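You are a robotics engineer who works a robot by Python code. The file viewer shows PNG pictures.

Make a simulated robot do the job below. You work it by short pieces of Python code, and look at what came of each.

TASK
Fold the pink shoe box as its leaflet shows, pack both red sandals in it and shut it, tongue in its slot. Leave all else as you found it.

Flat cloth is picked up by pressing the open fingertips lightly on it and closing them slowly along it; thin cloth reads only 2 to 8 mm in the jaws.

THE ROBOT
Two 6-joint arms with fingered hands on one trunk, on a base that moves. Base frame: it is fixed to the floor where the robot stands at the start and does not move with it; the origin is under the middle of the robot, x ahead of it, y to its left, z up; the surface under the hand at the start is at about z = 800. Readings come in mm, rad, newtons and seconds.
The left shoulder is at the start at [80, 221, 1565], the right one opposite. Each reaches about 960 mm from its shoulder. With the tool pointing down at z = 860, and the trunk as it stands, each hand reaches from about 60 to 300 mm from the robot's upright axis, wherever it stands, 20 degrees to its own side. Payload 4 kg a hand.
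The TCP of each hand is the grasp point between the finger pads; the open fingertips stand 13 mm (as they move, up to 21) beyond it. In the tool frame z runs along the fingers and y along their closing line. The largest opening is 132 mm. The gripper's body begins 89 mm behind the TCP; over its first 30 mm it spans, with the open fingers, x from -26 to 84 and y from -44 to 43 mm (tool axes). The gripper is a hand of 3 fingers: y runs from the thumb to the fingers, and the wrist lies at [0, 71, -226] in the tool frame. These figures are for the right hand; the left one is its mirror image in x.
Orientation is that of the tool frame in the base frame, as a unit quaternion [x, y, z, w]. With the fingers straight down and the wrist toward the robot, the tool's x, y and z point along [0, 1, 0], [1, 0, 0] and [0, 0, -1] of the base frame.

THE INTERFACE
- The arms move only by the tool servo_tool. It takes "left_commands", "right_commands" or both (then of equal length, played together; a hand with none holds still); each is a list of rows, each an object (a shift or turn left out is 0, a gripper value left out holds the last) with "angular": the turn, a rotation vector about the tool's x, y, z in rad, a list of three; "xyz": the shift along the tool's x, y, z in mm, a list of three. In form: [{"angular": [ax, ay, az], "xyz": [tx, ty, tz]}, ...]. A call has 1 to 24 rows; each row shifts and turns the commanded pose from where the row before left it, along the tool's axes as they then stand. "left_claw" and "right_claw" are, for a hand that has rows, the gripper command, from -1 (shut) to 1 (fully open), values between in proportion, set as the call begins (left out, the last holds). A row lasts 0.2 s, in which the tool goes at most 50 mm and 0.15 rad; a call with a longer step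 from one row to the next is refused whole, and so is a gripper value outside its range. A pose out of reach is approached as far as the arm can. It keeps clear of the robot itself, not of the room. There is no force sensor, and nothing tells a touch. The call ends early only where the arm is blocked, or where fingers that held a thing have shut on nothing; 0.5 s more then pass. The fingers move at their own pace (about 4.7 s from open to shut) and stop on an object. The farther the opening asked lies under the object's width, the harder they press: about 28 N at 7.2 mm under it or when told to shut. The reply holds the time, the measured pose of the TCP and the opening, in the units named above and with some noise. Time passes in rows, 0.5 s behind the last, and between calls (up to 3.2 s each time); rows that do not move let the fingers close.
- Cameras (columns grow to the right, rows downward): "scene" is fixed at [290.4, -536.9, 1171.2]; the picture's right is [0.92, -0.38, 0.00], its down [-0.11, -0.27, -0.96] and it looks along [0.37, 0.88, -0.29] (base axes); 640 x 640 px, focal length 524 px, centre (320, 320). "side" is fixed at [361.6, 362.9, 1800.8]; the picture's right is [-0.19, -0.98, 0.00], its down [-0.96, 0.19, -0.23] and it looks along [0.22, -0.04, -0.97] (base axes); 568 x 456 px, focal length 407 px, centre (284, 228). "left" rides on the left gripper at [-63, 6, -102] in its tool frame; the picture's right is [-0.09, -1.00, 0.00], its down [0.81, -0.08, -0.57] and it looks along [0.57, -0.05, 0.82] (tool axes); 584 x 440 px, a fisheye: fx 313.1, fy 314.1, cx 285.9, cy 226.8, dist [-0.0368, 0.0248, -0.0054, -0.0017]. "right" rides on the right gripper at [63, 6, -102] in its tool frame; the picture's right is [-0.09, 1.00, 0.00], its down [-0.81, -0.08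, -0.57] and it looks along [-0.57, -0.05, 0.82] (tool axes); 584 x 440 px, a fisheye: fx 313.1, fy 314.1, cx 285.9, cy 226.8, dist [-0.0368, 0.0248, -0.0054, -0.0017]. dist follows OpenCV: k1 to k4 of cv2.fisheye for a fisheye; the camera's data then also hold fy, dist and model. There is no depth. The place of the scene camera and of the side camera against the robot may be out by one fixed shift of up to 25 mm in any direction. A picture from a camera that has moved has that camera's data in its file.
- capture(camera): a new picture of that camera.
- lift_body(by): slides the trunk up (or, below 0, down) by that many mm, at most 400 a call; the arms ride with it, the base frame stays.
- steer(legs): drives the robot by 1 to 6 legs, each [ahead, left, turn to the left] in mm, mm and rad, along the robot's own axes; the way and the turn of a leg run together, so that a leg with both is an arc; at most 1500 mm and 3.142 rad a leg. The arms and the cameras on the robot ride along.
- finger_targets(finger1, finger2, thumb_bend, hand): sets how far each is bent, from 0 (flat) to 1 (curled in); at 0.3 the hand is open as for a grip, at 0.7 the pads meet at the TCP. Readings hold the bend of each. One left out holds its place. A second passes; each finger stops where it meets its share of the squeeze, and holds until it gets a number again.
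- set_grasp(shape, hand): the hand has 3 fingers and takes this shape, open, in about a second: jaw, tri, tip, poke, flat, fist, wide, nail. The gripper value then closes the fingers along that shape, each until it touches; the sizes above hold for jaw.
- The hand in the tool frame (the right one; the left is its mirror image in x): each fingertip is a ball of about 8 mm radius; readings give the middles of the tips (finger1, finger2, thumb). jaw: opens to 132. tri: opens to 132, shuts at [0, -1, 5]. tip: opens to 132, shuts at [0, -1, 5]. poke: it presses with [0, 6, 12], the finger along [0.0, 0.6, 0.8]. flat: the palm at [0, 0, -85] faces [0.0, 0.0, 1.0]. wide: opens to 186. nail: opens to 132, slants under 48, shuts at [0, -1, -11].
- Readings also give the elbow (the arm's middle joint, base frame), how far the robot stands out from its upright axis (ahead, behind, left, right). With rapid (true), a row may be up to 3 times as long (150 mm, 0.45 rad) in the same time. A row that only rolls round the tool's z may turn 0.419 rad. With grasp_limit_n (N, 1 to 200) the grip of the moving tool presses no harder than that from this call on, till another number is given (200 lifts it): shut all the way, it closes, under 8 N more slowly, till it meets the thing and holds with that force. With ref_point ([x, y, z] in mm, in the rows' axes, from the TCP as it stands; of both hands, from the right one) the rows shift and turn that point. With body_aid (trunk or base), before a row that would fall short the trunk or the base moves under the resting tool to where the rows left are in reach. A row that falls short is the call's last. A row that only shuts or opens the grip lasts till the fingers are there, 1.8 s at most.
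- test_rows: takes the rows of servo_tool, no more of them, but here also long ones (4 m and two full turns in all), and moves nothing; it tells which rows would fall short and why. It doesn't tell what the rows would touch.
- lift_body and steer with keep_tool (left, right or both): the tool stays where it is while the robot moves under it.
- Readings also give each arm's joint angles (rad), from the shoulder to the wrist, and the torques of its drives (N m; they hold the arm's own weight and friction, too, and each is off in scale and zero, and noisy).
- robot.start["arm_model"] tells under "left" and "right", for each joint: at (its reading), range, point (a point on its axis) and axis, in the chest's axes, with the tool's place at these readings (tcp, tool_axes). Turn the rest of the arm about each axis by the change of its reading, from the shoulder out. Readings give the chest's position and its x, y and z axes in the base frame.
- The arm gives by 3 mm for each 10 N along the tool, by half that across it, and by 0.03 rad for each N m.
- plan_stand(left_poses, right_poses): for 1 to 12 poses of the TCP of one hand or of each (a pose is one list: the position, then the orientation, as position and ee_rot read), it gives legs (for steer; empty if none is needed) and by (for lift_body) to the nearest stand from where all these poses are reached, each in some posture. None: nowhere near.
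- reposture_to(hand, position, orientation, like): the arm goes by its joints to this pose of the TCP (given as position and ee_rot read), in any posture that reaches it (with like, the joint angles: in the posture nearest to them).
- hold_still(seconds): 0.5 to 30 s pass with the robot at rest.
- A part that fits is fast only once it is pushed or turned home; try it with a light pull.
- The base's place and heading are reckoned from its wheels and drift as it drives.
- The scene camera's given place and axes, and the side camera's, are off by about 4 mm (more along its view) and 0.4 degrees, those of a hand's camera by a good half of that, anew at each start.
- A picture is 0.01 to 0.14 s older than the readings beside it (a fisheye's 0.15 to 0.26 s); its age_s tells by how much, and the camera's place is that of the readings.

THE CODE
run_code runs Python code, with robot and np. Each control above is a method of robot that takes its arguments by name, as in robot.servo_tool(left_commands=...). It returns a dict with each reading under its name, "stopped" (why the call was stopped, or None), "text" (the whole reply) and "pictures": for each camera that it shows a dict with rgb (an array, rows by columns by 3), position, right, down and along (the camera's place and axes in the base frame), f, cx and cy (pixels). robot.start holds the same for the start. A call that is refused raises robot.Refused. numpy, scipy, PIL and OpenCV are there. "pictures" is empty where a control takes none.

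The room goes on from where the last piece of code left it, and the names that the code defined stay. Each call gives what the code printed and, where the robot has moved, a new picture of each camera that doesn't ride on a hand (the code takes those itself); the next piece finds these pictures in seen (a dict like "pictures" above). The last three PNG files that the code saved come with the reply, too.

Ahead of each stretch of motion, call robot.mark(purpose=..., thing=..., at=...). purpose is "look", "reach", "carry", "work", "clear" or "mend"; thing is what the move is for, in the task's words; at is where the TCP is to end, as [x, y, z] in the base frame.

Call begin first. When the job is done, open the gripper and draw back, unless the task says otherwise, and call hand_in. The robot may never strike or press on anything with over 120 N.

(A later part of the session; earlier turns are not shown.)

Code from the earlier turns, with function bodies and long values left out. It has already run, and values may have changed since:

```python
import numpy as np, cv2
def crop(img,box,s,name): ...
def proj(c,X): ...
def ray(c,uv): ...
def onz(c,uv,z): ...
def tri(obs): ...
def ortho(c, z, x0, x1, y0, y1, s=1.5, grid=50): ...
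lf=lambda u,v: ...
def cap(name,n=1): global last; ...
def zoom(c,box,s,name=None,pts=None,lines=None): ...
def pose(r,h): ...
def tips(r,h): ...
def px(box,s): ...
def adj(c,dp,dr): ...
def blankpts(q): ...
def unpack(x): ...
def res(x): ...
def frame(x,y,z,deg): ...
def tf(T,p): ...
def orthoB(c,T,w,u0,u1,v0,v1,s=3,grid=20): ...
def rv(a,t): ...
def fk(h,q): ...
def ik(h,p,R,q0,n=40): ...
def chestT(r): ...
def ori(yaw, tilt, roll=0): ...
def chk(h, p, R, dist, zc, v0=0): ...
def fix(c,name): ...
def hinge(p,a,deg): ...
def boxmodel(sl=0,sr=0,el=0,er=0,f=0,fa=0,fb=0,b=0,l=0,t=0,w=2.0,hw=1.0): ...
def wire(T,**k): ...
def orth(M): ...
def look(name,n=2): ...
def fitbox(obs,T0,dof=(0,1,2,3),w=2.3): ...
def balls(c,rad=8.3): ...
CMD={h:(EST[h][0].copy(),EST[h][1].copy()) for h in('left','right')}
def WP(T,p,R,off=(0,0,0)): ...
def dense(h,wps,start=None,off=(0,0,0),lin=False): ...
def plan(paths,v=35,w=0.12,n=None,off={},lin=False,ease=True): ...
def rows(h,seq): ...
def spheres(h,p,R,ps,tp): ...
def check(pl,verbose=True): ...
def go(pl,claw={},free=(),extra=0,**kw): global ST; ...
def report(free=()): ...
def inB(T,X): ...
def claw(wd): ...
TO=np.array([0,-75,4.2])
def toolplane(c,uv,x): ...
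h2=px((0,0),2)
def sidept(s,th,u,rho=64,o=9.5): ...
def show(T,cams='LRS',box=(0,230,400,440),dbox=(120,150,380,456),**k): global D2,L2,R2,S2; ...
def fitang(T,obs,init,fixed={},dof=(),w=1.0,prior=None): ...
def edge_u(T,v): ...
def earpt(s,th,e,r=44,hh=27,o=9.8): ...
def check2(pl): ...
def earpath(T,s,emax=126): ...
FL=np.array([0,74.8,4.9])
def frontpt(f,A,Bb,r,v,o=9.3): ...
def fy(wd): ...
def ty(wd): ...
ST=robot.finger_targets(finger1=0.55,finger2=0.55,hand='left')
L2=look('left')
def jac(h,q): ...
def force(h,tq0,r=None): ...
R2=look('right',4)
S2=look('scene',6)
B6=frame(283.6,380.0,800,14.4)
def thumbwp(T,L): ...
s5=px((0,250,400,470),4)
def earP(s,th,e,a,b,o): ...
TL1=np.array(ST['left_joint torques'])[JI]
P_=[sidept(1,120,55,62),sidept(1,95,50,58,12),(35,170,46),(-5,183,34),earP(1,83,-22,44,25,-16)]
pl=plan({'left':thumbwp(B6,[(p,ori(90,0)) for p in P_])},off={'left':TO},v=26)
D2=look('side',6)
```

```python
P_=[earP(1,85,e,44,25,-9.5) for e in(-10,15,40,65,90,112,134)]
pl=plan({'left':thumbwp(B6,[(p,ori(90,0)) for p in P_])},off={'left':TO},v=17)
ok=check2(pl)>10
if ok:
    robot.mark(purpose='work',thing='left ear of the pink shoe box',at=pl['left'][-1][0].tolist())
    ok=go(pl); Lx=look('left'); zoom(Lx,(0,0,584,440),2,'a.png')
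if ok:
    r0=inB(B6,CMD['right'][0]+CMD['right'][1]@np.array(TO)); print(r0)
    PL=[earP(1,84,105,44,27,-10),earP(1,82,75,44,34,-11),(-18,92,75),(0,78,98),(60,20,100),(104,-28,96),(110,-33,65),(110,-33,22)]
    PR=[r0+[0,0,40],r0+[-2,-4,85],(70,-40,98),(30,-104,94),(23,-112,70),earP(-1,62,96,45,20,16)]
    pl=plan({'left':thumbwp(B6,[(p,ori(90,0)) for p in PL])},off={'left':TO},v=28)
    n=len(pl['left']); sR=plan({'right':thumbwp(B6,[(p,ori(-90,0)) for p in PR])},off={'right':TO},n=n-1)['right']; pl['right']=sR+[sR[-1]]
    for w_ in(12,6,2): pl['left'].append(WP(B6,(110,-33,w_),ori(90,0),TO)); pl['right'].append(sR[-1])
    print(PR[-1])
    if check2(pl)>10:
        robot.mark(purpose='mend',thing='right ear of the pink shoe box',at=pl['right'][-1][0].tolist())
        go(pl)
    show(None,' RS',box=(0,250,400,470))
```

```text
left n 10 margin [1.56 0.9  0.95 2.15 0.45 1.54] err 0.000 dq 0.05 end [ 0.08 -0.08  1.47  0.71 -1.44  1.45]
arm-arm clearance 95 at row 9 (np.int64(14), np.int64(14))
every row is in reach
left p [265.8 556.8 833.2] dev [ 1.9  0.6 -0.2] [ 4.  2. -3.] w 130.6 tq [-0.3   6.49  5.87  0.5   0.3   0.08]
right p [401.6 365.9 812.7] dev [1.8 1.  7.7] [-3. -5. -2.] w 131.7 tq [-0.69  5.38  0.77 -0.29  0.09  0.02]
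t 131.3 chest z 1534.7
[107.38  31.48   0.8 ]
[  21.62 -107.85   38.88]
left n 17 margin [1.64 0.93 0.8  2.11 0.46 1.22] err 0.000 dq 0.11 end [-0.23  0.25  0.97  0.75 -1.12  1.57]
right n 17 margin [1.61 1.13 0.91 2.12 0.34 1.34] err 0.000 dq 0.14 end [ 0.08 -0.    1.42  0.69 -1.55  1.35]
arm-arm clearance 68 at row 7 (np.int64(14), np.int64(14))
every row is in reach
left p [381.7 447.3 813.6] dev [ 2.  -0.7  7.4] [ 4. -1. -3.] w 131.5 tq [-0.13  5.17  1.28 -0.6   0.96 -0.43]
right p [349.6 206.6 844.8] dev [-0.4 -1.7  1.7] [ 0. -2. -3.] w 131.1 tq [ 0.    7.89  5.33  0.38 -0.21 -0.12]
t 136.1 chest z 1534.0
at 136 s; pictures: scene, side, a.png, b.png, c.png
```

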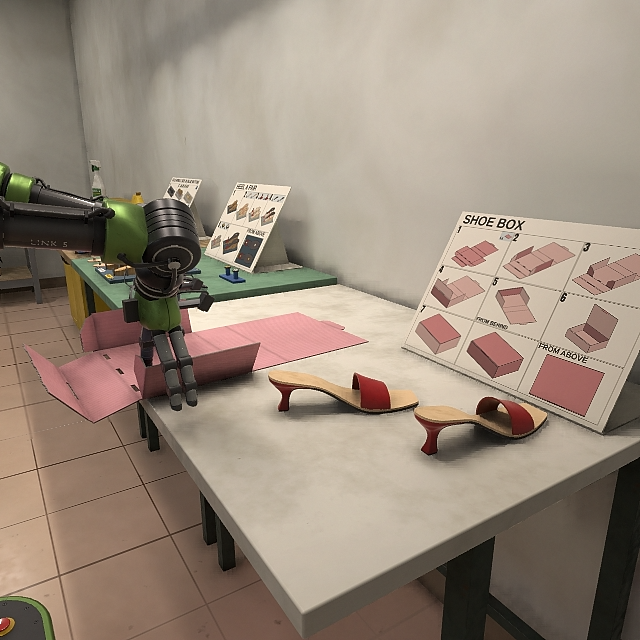

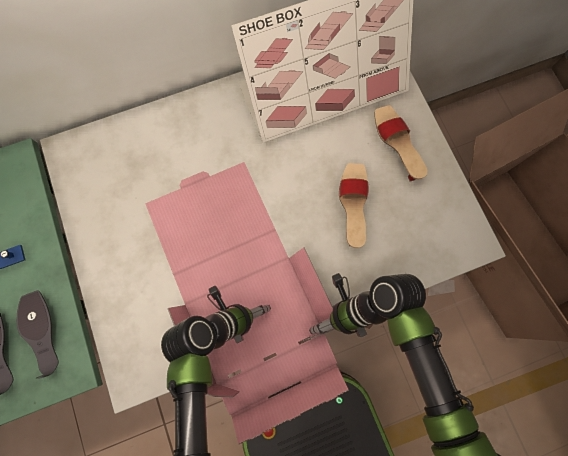

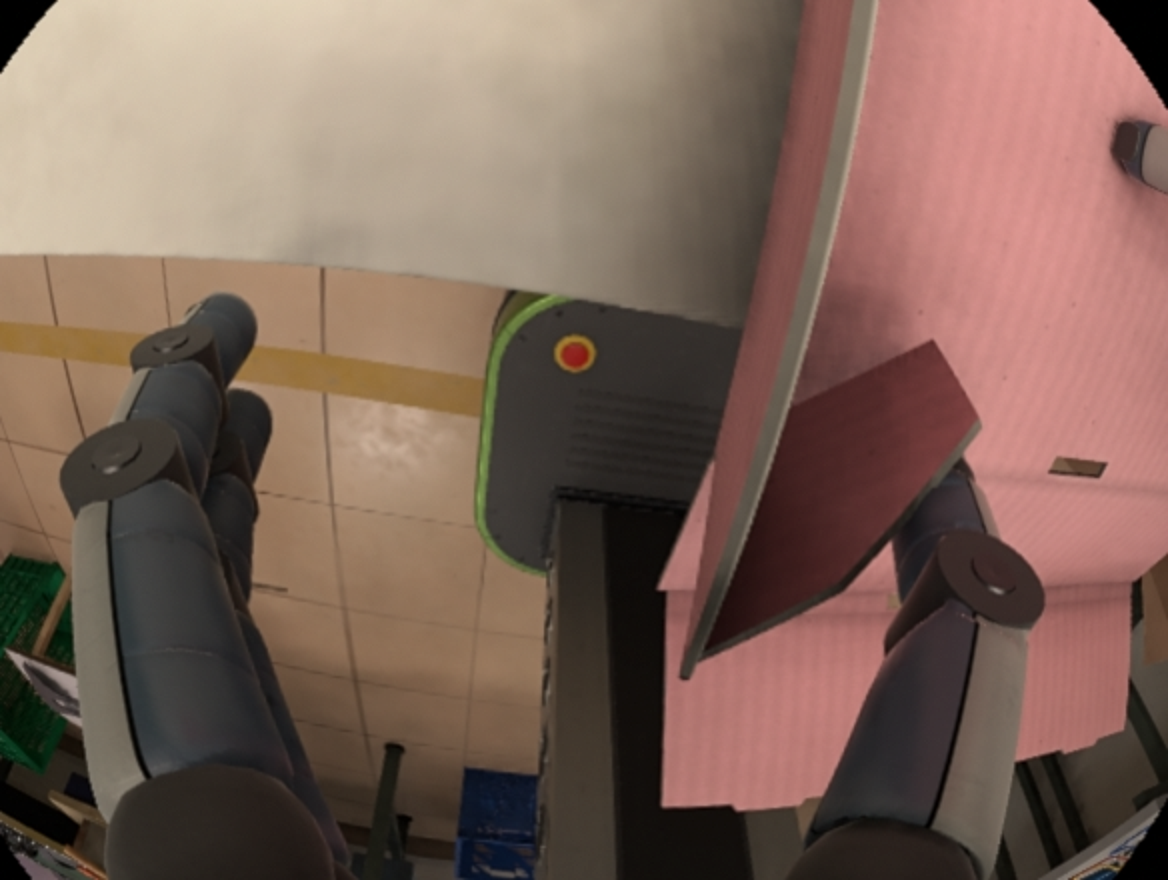

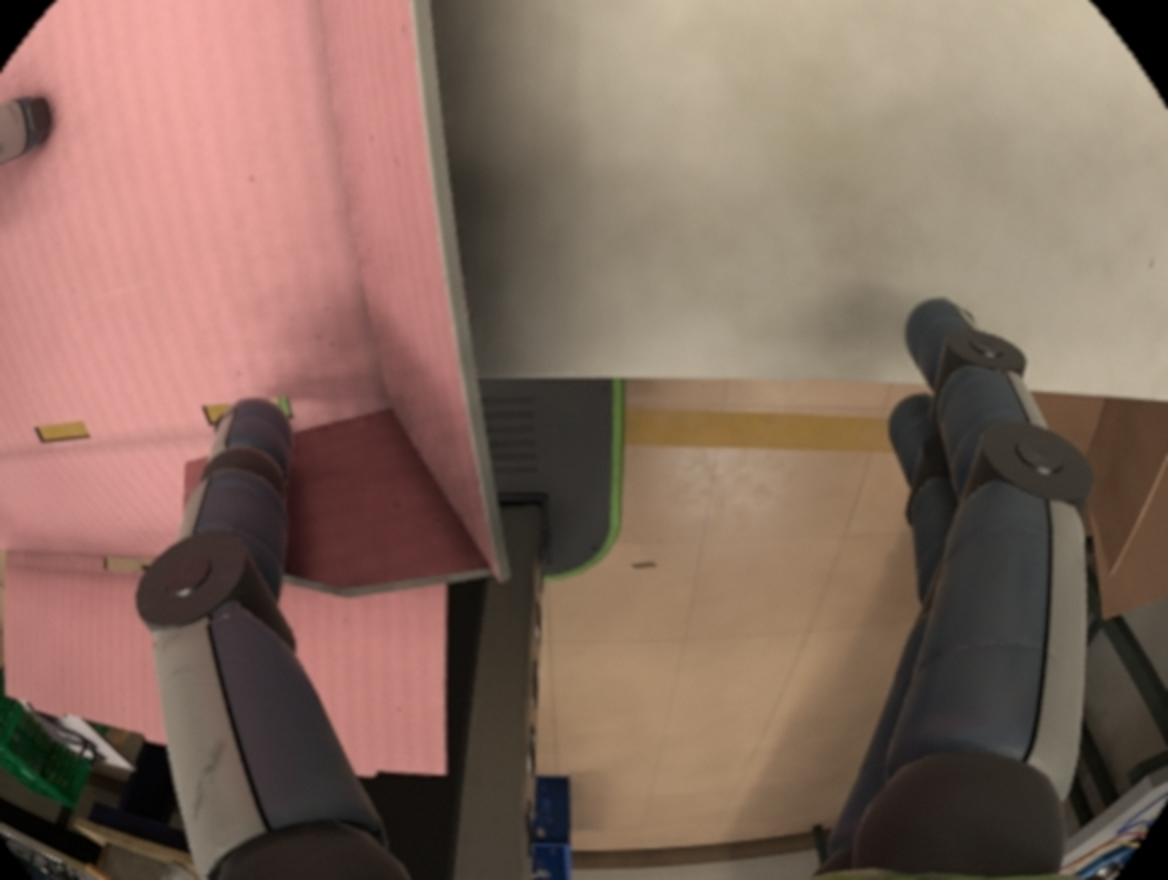

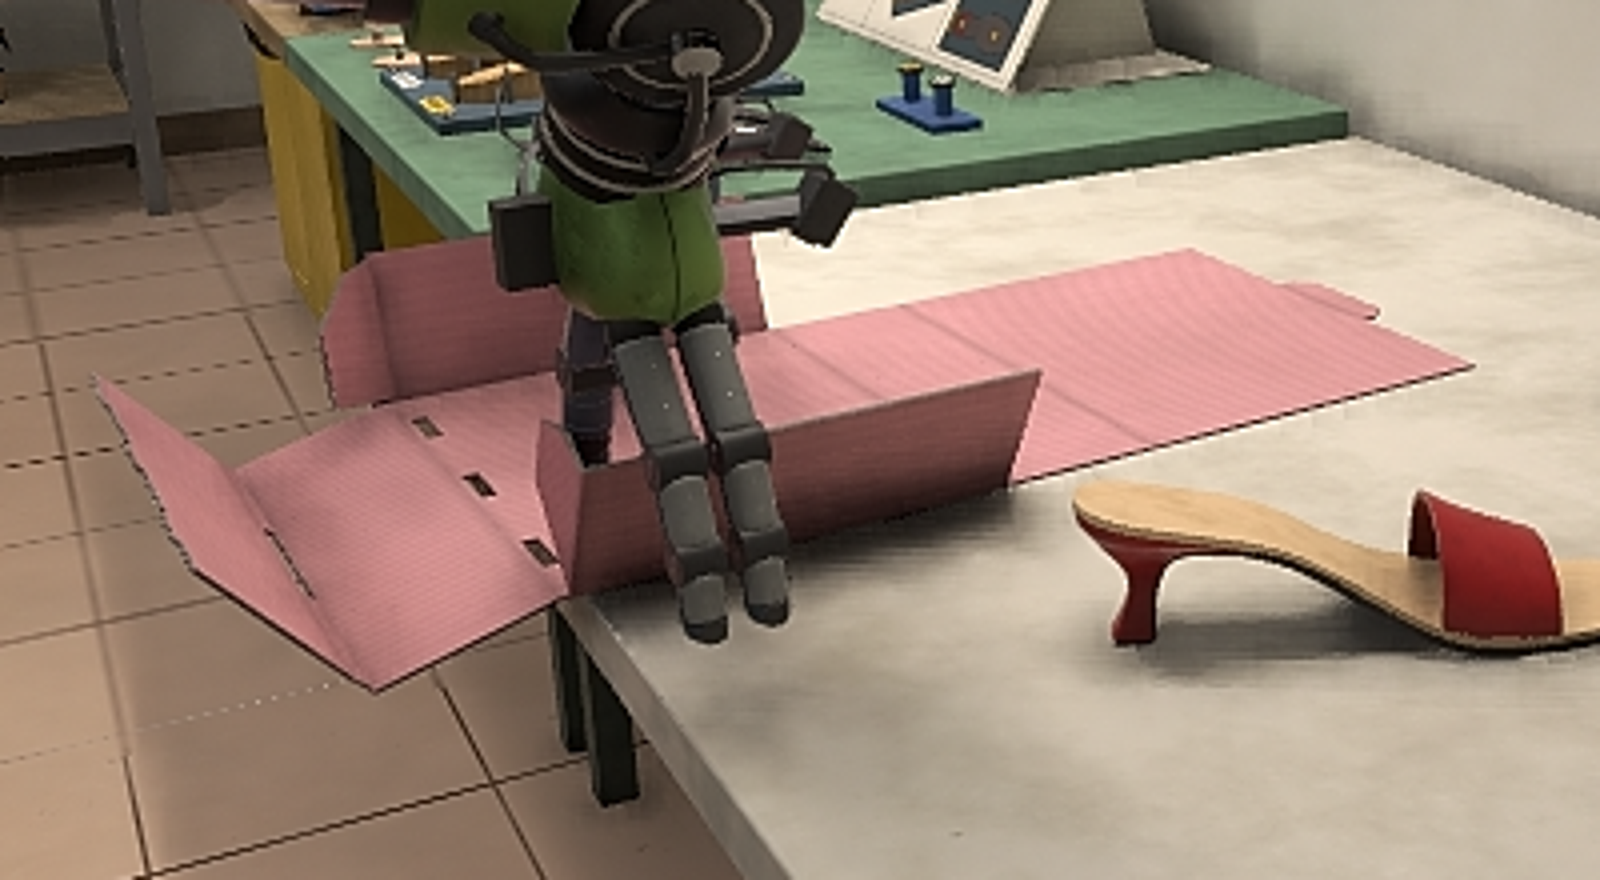

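```python
show(None,'L')
obs=[(R2,'slot1','c',h2(62,431)),(R2,'slot0','c',h2(248,410)),(R2,'sideR',3,h2(503,579)),(R2,'earR',2,h2(348,592)),(R2,'inner',3,h2(446,775)),
     (S2,'sideR',2,s5(1040,371)),(S2,'lid',3,s5(1475,366)),(S2,'lid',2,s5(1191,248)),(S2,'slot2','c',s5(427,427)),(S2,'slot1','c',s5(480,486)),(S2,'slot0','c',s5(540,550)),(S2,'front',3,s5(376,692)),(S2,'inner',3,s5(194,571)),(S2,'inner',2,s5(96,375)),(S2,'earL',4,s5(331,409)),(S2,'earL',3,s5(320,327))]
k6,B7=fitang(B6,obs,dict(sr=60,er=95,f=-16,fa=68,el=60),dict(fb=0,sl=83),dof=(0,1,3))
```

```text
{'sr': 60.2, 'er': 95.3, 'f': -14.7, 'fa': 64.7, 'el': 48.3, 'fb': 0.0, 'sl': 83.0} [288.21 388.86 800.    12.73] res [ 1.4  1.3 -0.7  1.6  0.7 -0.9 -5.   0.3 -0.5 -0.1  1.2  0.1  1.1  0.1  0.7  0.4  0.7  0.9  0.5  0.5  0.6  1.1  0.   0.5  0.1 -0.1 -0.9 -0.2  0.3  5.6 -0.2
  6.6]
at 136 s; pictures: a.png
```

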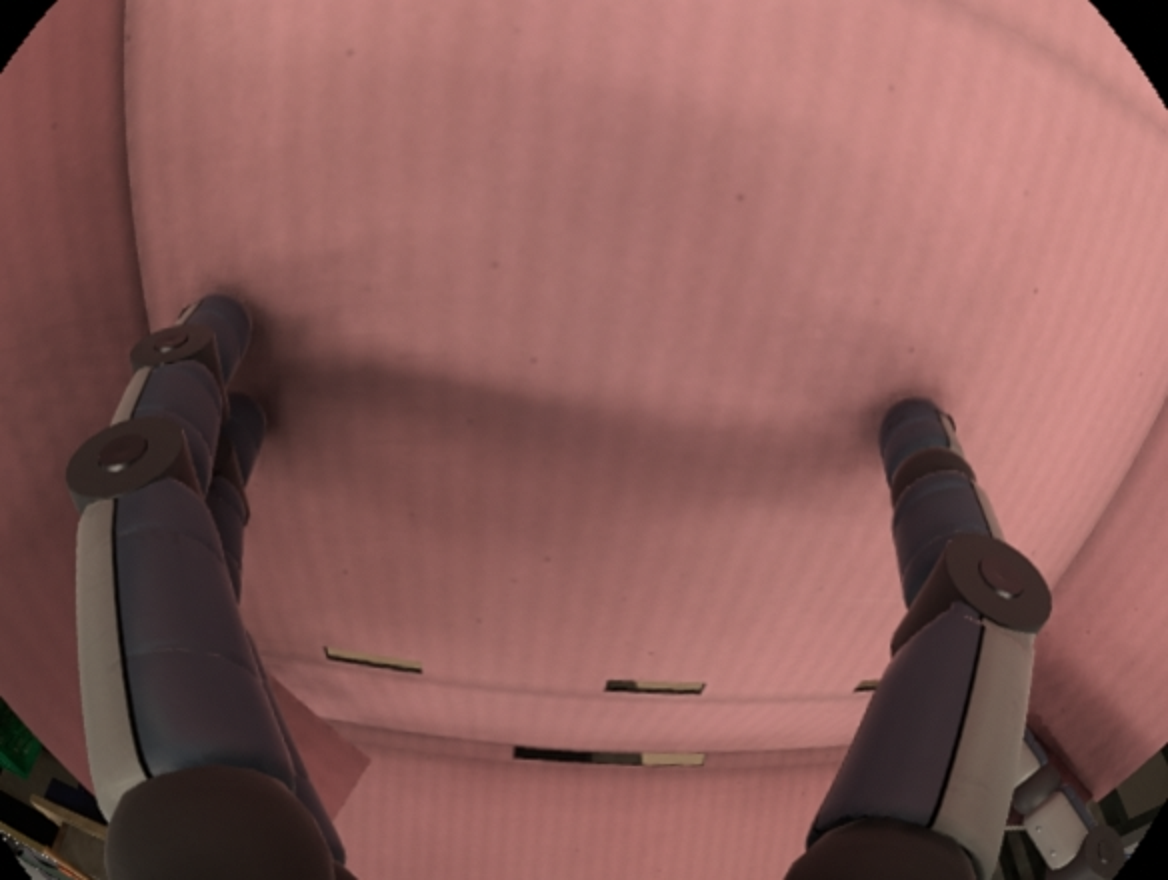

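```python
D2=look('side',6)
obs2=obs+[(L2,'slot2','c',h2(373,660)),(L2,'slot1','c',h2(655,687)),(L2,'earL',4,h2(370,762)),(S2,'sideL',3,s5(368,254))]
k6,B7=fitang(B6,obs2,dict(sr=60,er=95,f=-16,fa=68,el=60,sl=80),dict(fb=0),dof=(0,1,3))
W=wire(B7,w=1,**k6)
zoom(D2,(145,230,365,445),5,'a.png',None,W); zoom(S2,(60,290,220,400),9,'b.png',None,W)
```

```text
{'sr': 60.1, 'er': 95.8, 'f': -14.9, 'fa': 65.4, 'el': 53.2, 'sl': 69.9, 'fb': 0.0} [287.51 388.72 800.    12.89] res [ 1.7  2.1 -0.5  2.3  0.9 -0.5 -4.8  0.3 -0.1 -0.   0.9  0.   0.5 -0.1 -0.   0.3  0.2  1.   0.1  0.6  0.4  1.2 -0.1  0.8  0.3 -0.2 -1.2 -0.1  1.3 -0.1 -0.1
  0.7  1.1 -1.1 -0.3 -1.6 -0.7 -0.3 -0.6  0.6]
at 136 s; pictures: a.png, b.png
```

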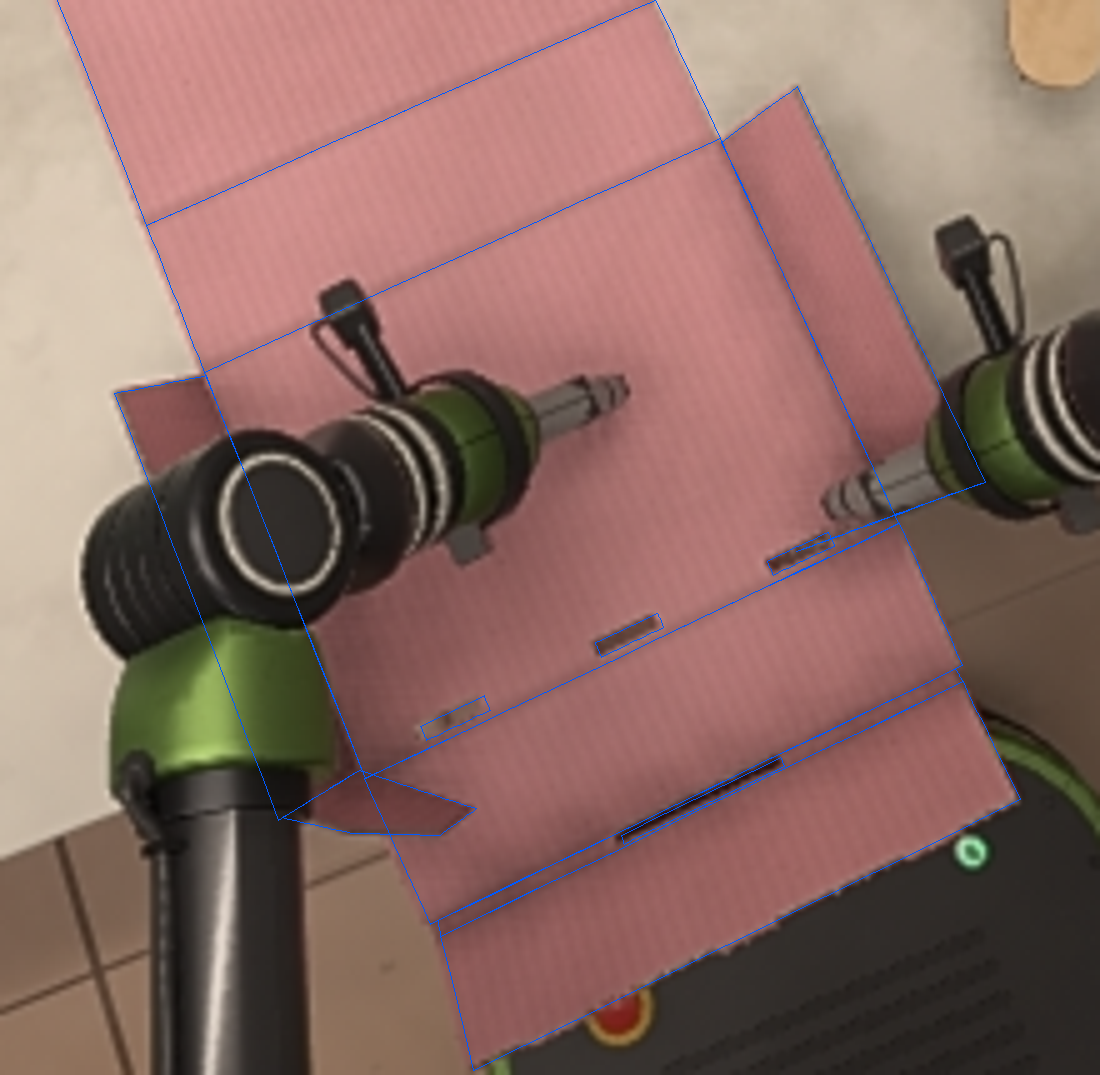

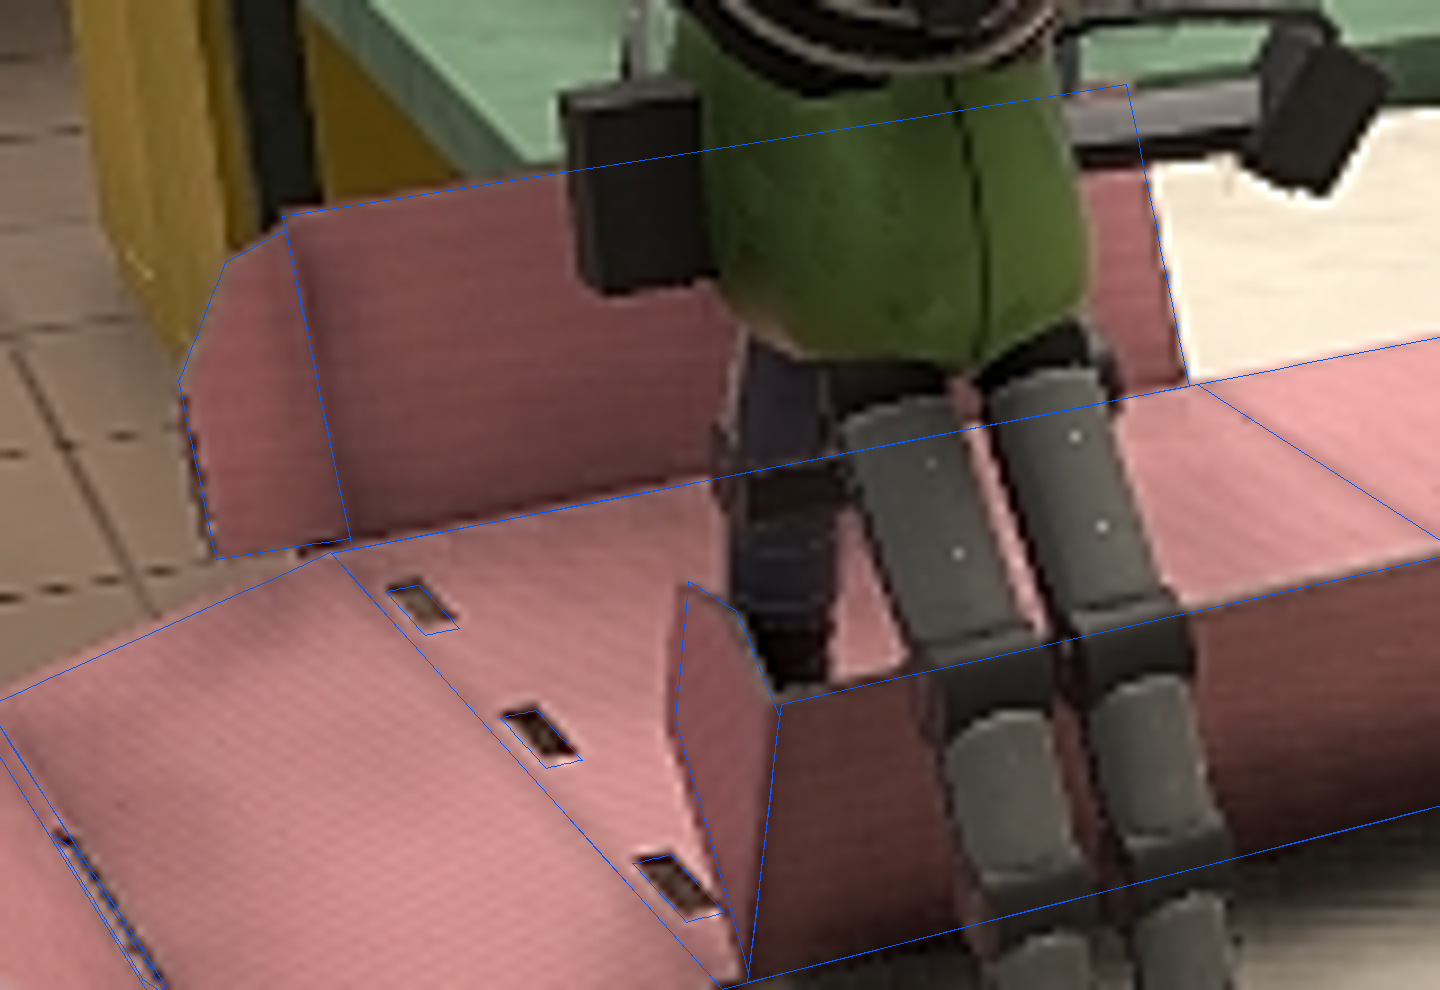

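```python
fitang(B6,[(Lx,'sideL',3,h2(685,678)),(Lx,'earL',4,h2(932,341)),(Lx,'earL',3,h2(980,425)),(Lx,'earL',2,h2(840,588)),(Lx,'slot1','c',h2(1078,467)),(Lx,'front',2,h2(657,589)),(Lx,'inner',2,h2(662,806))],dict(sl=85,el=130,fa=66),dict(f=-16,fb=0),dof=(0,1));
print(inB(B7,tips(ST,'left')))
print(np.array([inB(B6,p+R@np.array(FL)) for p,R in pl['left']]).round().tolist())
print(np.array([inB(B6,p+R@np.array(TO)) for p,R in pl['right']]).round().tolist())
```

```text
{'sl': 74.7, 'el': 134.0, 'fa': 65.8, 'f': -16.0, 'fb': 0.0} [283.44 379.7  800.    14.4 ] res [-0.4 -0.6 -1.5  1.9 -3.3  0.2  3.  -4.2 -1.9  1.8  1.9 -1.1  0.9 -0.6]
[[114.83 111.36   7.71]
 [ 90.44 110.58   8.45]
 [106.69 -39.48   9.22]]
[[12.0, 245.0, 30.0], [-14.0, 249.0, 35.0], [-20.0, 248.0, 57.0], [-15.0, 239.0, 82.0], [2.0, 226.0, 97.0], [22.0, 208.0, 99.0], [42.0, 188.0, 99.0], [61.0, 169.0, 99.0], [79.0, 149.0, 99.0], [98.0, 128.0, 97.0], [109.0, 118.0, 79.0], [110.0, 117.0, 51.0], [110.0, 117.0, 31.0], [110.0, 117.0, 21.0], [110.0, 117.0, 11.0], [110.0, 117.0, 5.0], [110.0, 117.0, 1.0]]
[[107.0, 31.0, 14.0], [107.0, 31.0, 39.0], [107.0, 31.0, 65.0], [104.0, 24.0, 89.0], [92.0, 2.0, 94.0], [81.0, -20.0, 97.0], [68.0, -43.0, 98.0], [55.0, -65.0, 98.0], [42.0, -87.0, 96.0], [28.0, -107.0, 91.0], [23.0, -112.0, 67.0], [21.0, -110.0, 48.0], [22.0, -108.0, 39.0], [22.0, -108.0, 39.0], [22.0, -108.0, 39.0], [22.0, -108.0, 39.0], [22.0, -108.0, 39.0]]
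at 136 s; pictures: none, as the robot has not moved
```

```python
print([round(edge_u(B7,v),1) for v in(-330,-212,-137,0,137)])
E_=[(earP(-1,th,e,43,20,9),ori(y,0)) for th,e,y in((60,92,-90),(58,70,-91),(55,45,-93),(53,22,-95),(52,0,-97),(52,-25,-99),(53,-45,-101),(54,-64,-102))]
pl=plan({'right':thumbwp(B7,E_)},off={'right':TO},v=16)
print(np.array([inB(B7,p+R@np.array(FL)) for p,R in pl['right']]).round().tolist())
ok=check2(pl)>10
if ok:
    robot.mark(purpose='mend',thing='right ear of the pink shoe box',at=pl['right'][-1][0].tolist())
    ok=go(pl); Rx=look('right'); zoom(Rx,(0,0,584,440),2,'a.png')
if ok:
    P_=[((-43,-158,10),-100),((-43,-153,48),-97),((-18,-165,86),-93),((25,-188,87),-90),((52,-195,66),-90)]
    pl=plan({'right':thumbwp(B7,[(p,ori(y,0)) for p,y in P_])},off={'right':TO},v=26)
    if check2(pl)>10:
        robot.mark(purpose='mend',thing='right side wall of the pink shoe box',at=pl['right'][-1][0].tolist())
        go(pl)
show(None,' RS',box=(0,250,400,470))
```

```text
[np.float64(-3.5), np.float64(3.5), np.float64(8.0), np.float64(16.2), np.float64(24.4)]
[[15.0, -260.0, 39.0], [-2.0, -259.0, 40.0], [-19.0, -263.0, 40.0], [-35.0, -269.0, 37.0], [-48.0, -278.0, 31.0], [-59.0, -289.0, 23.0], [-64.0, -300.0, 14.0], [-65.0, -312.0, 4.0], [-61.0, -320.0, -2.0], [-57.0, -323.0, -4.0]]
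right n 10 margin [1.56 0.96 0.99 2.17 0.47 1.6 ] err 0.000 dq 0.05 end [ 0.31 -0.13  1.42  0.69 -1.45  1.28]
arm-arm clearance 105 at row 0 (np.int64(15), np.int64(14))
every row is in reach
left p [381.7 447.6 813.7] dev [ 2.  -0.4  7.5] [ 4.  1. -3.] w 131.8 tq [-0.87  5.43  1.66 -0.42  0.89 -0.33]
right p [300.6 135.7 801.1] dev [-2.1 -0.4  0.1] [2. 4. 2.] w 131.6 tq [-0.34  4.61  6.63  0.26 -0.05 -0.01]
t 138.7 chest z 1533.9
right n 10 margin [1.58 0.95 0.87 2.17 0.26 1.62] err 0.000 dq 0.09 end [ 0.26  0.11  1.37  0.66 -1.69  1.27]
arm-arm clearance 161 at row 9 (np.int64(15), np.int64(14))
every row is in reach
left p [381.8 447.6 813.6] dev [ 2.1 -0.4  7.4] [ 2.  0. -3.] w 131.6 tq [-0.75  6.13  0.83 -0.52  1.03 -0.43]
right p [397.7 136.7 871.5] dev [-0.7 -0.4  1.3] [ 6.  5. -3.] w 131.6 tq [ 0.35  9.58  5.8   0.37 -0.17 -0.17]
t 141.2 chest z 1533.9
at 141 s; pictures: scene, side, a.png, b.png, c.png
```

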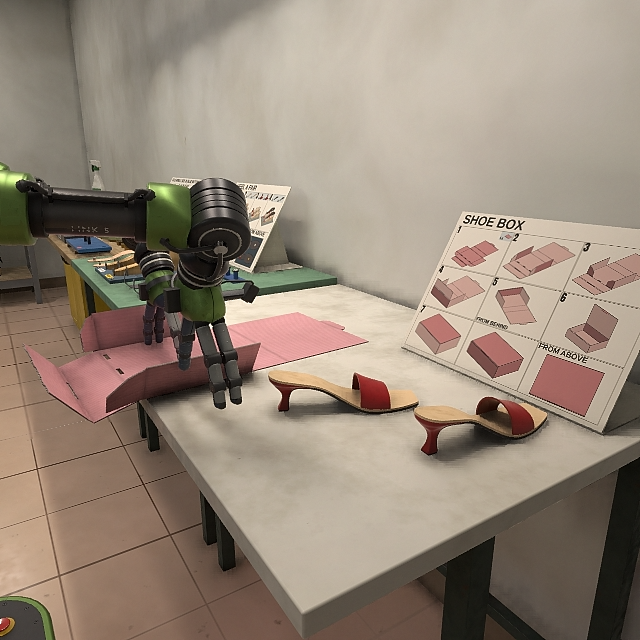

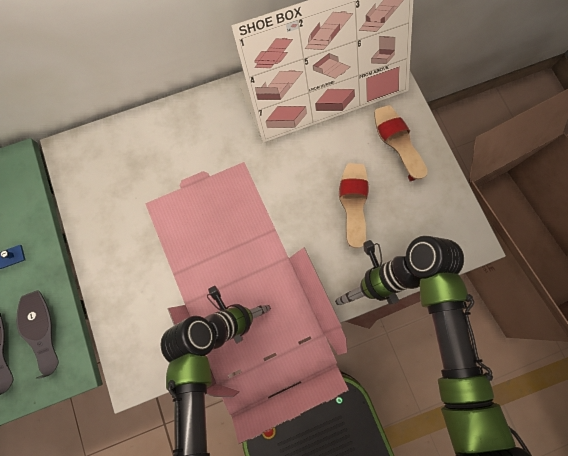

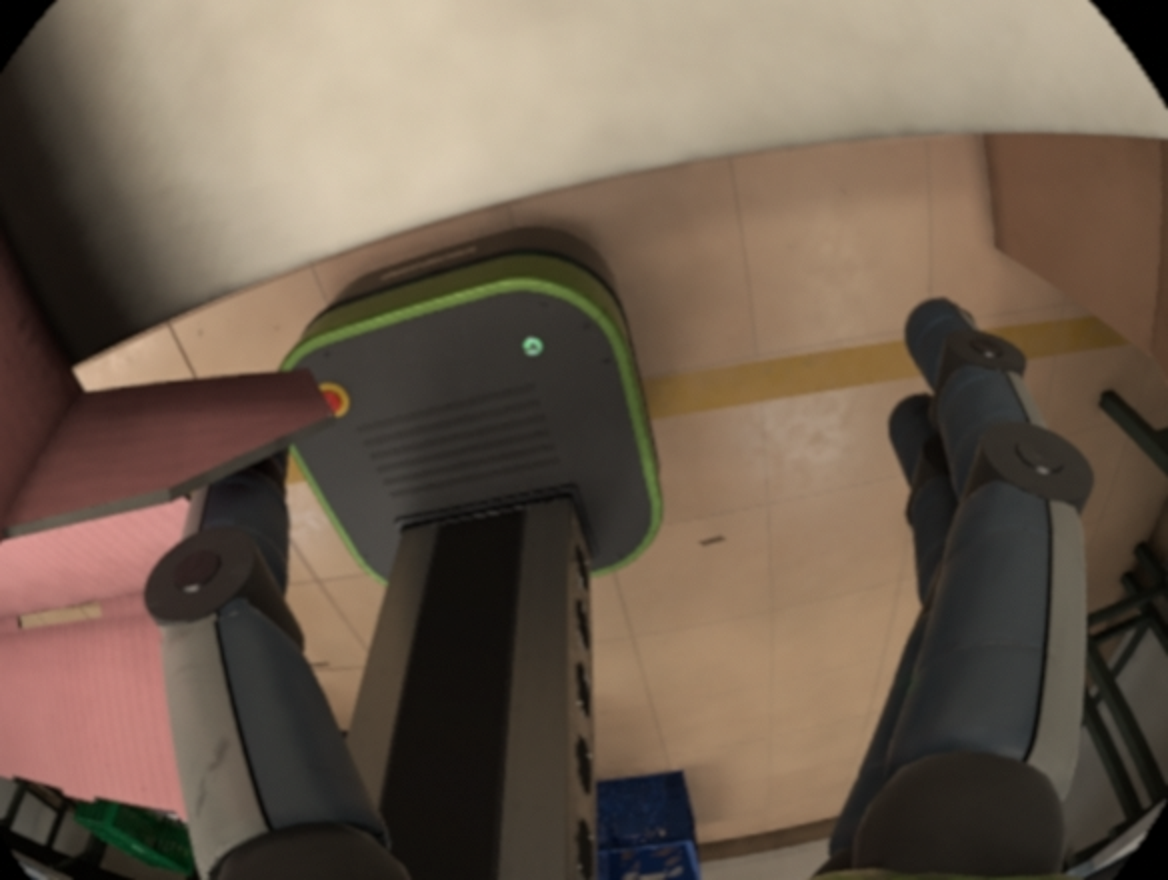

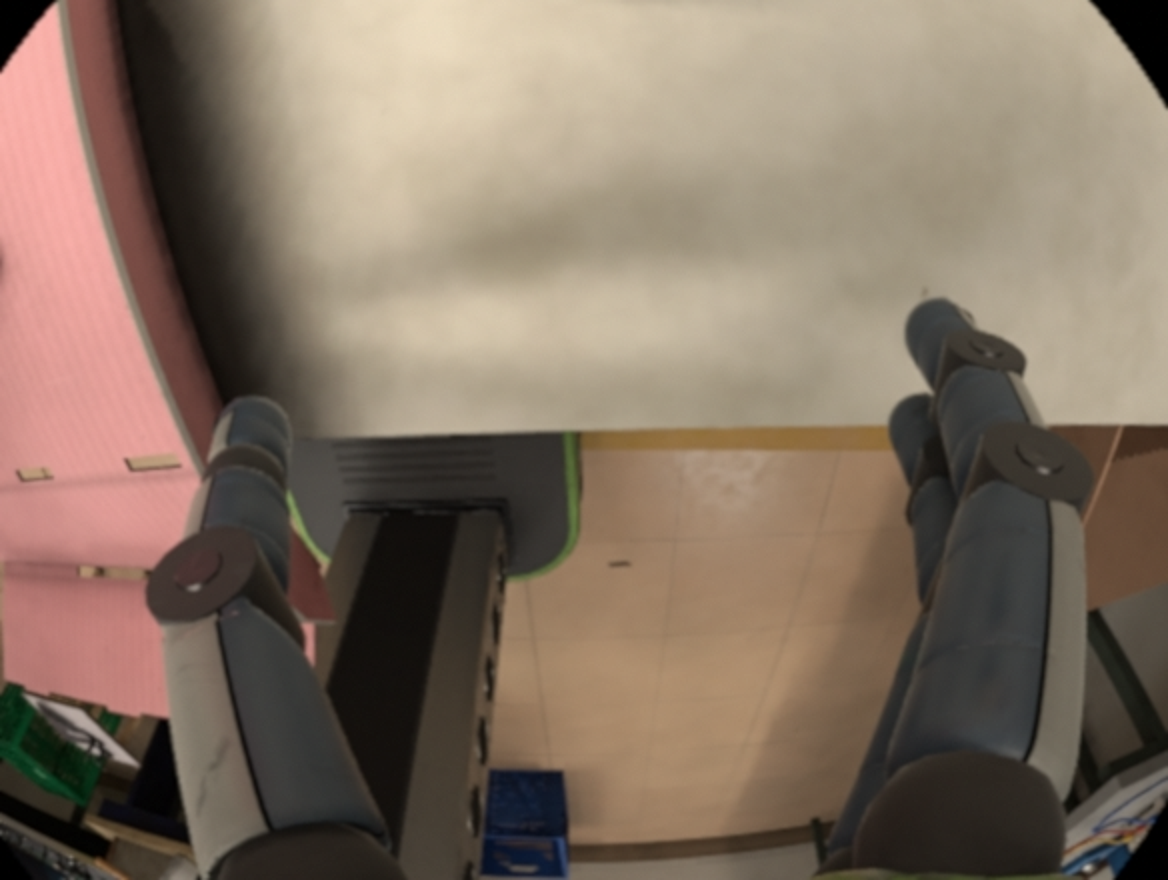

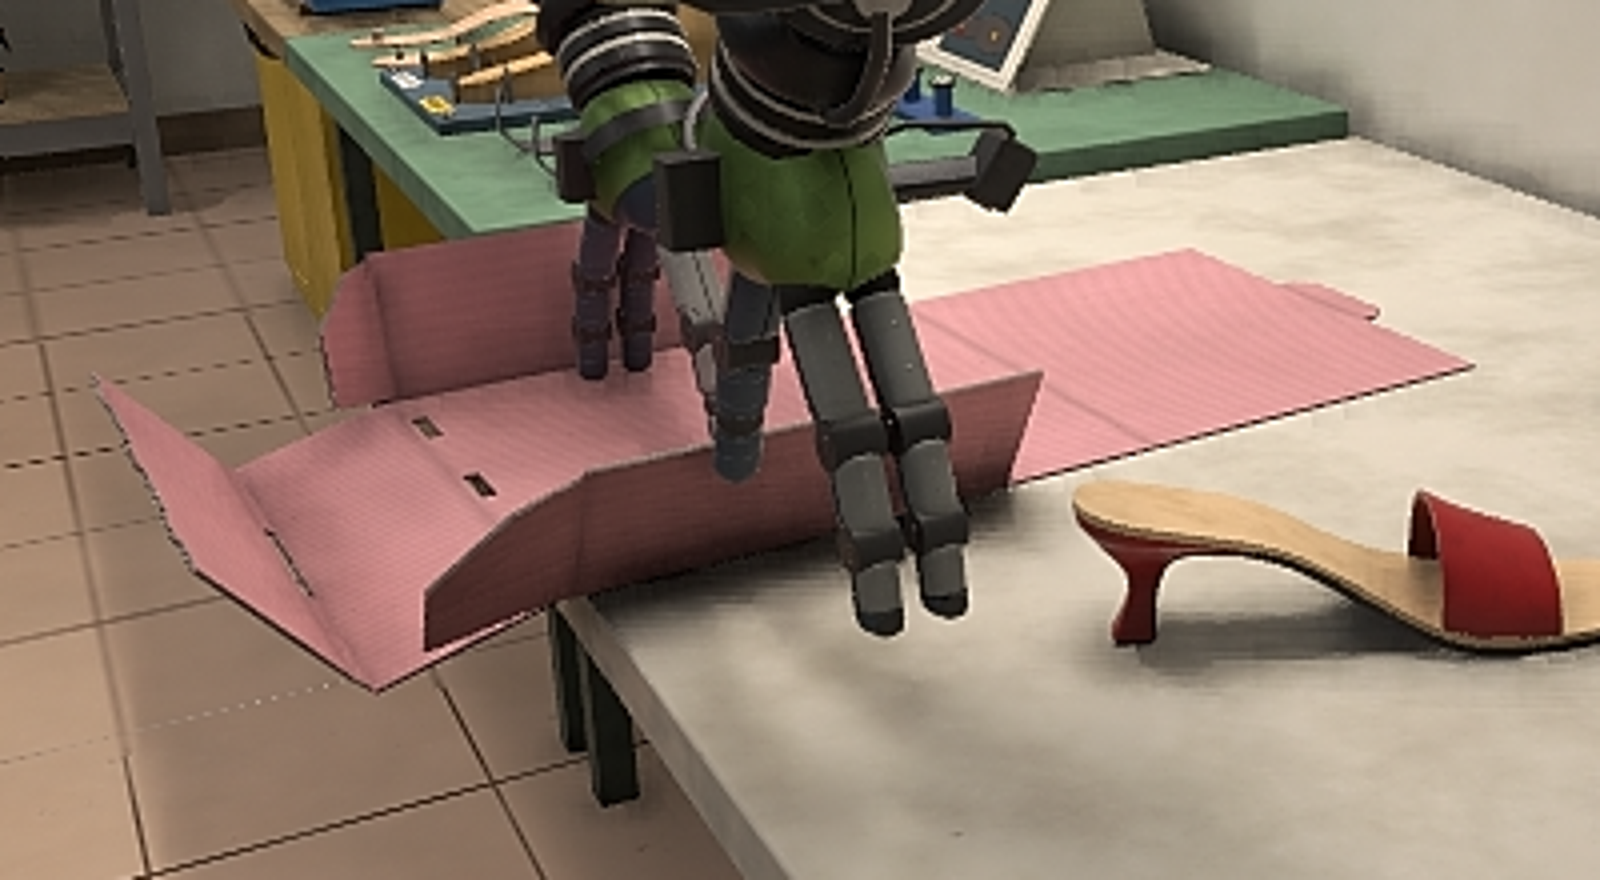

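```python
P_=[sidept(-1,th,55,rho) for th,rho in((66,68),(80,66),(95,64),(115,64),(130,64),(142,62),(152,61))]
pl=plan({'right':thumbwp(B7,[(p,ori(-90,0)) for p in P_])},off={'right':TO},v=18)
ok=check2(pl)>10
if ok:
    robot.mark(purpose='mend',thing='right side wall of the pink shoe box',at=pl['right'][-1][0].tolist())
    ok=go(pl); Rx=look('right'); zoom(Rx,(0,0,584,440),2,'a.png'); Sx=look('scene',3)
if ok:
    ST=robot.hold_still(seconds=5); report()
    P_=[sidept(-1,135,55,62),sidept(-1,115,55,62),sidept(-1,95,50,58,12),(35,-170,46),(-5,-183,34),earP(-1,83,-22,44,22,-16)]
    pl=plan({'right':thumbwp(B7,[(p,ori(-90,0)) for p in P_])},off={'right':TO},v=22)
    if check2(pl)>10:
        robot.mark(purpose='reach',thing='right ear of the pink shoe box',at=pl['right'][-1][0].tolist())
        go(pl)
show(None,' RS',box=(0,250,400,470))
```

```text
right n 9 margin [1.62 1.22 1.16 2.16 0.33 1.57] err 0.000 dq 0.04 end [ 0.    0.08  1.32  0.7  -1.47  1.43]
arm-arm clearance 60 at row 8 (np.int64(15), np.int64(14))
every row is in reach
left p [382.  447.  813.8] dev [ 2.3 -1.   7.6] [ 4. -1. -3.] w 131.8 tq [-1.16  5.1   1.47  0.02  0.52 -0.24]
right p [378.2 239.7 846.9] dev [ 0.9 -3.3  4.7] [26.  1. -1.] w 131.2 tq [-3.34  5.62  2.35  0.92  0.15 -0.01]
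t 143.5 chest z 1535.5
left p [382.  447.7 813.6] dev [ 2.3 -0.3  7.4] [10. -3. -3.] w 130.6 tq [-2.87  6.09  1.24  0.46  0.64 -0.11]
right p [377.4 238.3 845.6] dev [ 0.1 -4.7  3.4] [24.  3. -1.] w 131.4 tq [-5.49  6.13  3.54  1.92  0.02  0.02]
t 148.5 chest z 1535.3
right n 10 margin [1.59 1.05 1.11 2.17 0.36 1.57] err 0.000 dq 0.06 end [ 0.27 -0.1   1.46  0.65 -1.6   1.2 ]
arm-arm clearance 65 at row 0 (np.int64(15), np.int64(14))
every row is in reach
left p [382.2 447.5 813.6] dev [ 2.5 -0.5  7.4] [ 8. -1. -3.] w 130.7 tq [-1.08  5.12  1.73 -0.26  0.75 -0.27]
right p [308.  141.6 825.6] dev [-1.3 -0.5  2.4] [ 4.  0. -1.] w 131.3 tq [ 0.68  5.15  5.93  0.48 -0.53  0.04]
t 151.1 chest z 1534.4
at 151 s; pictures: scene, side, a.png, b.png, c.png
```

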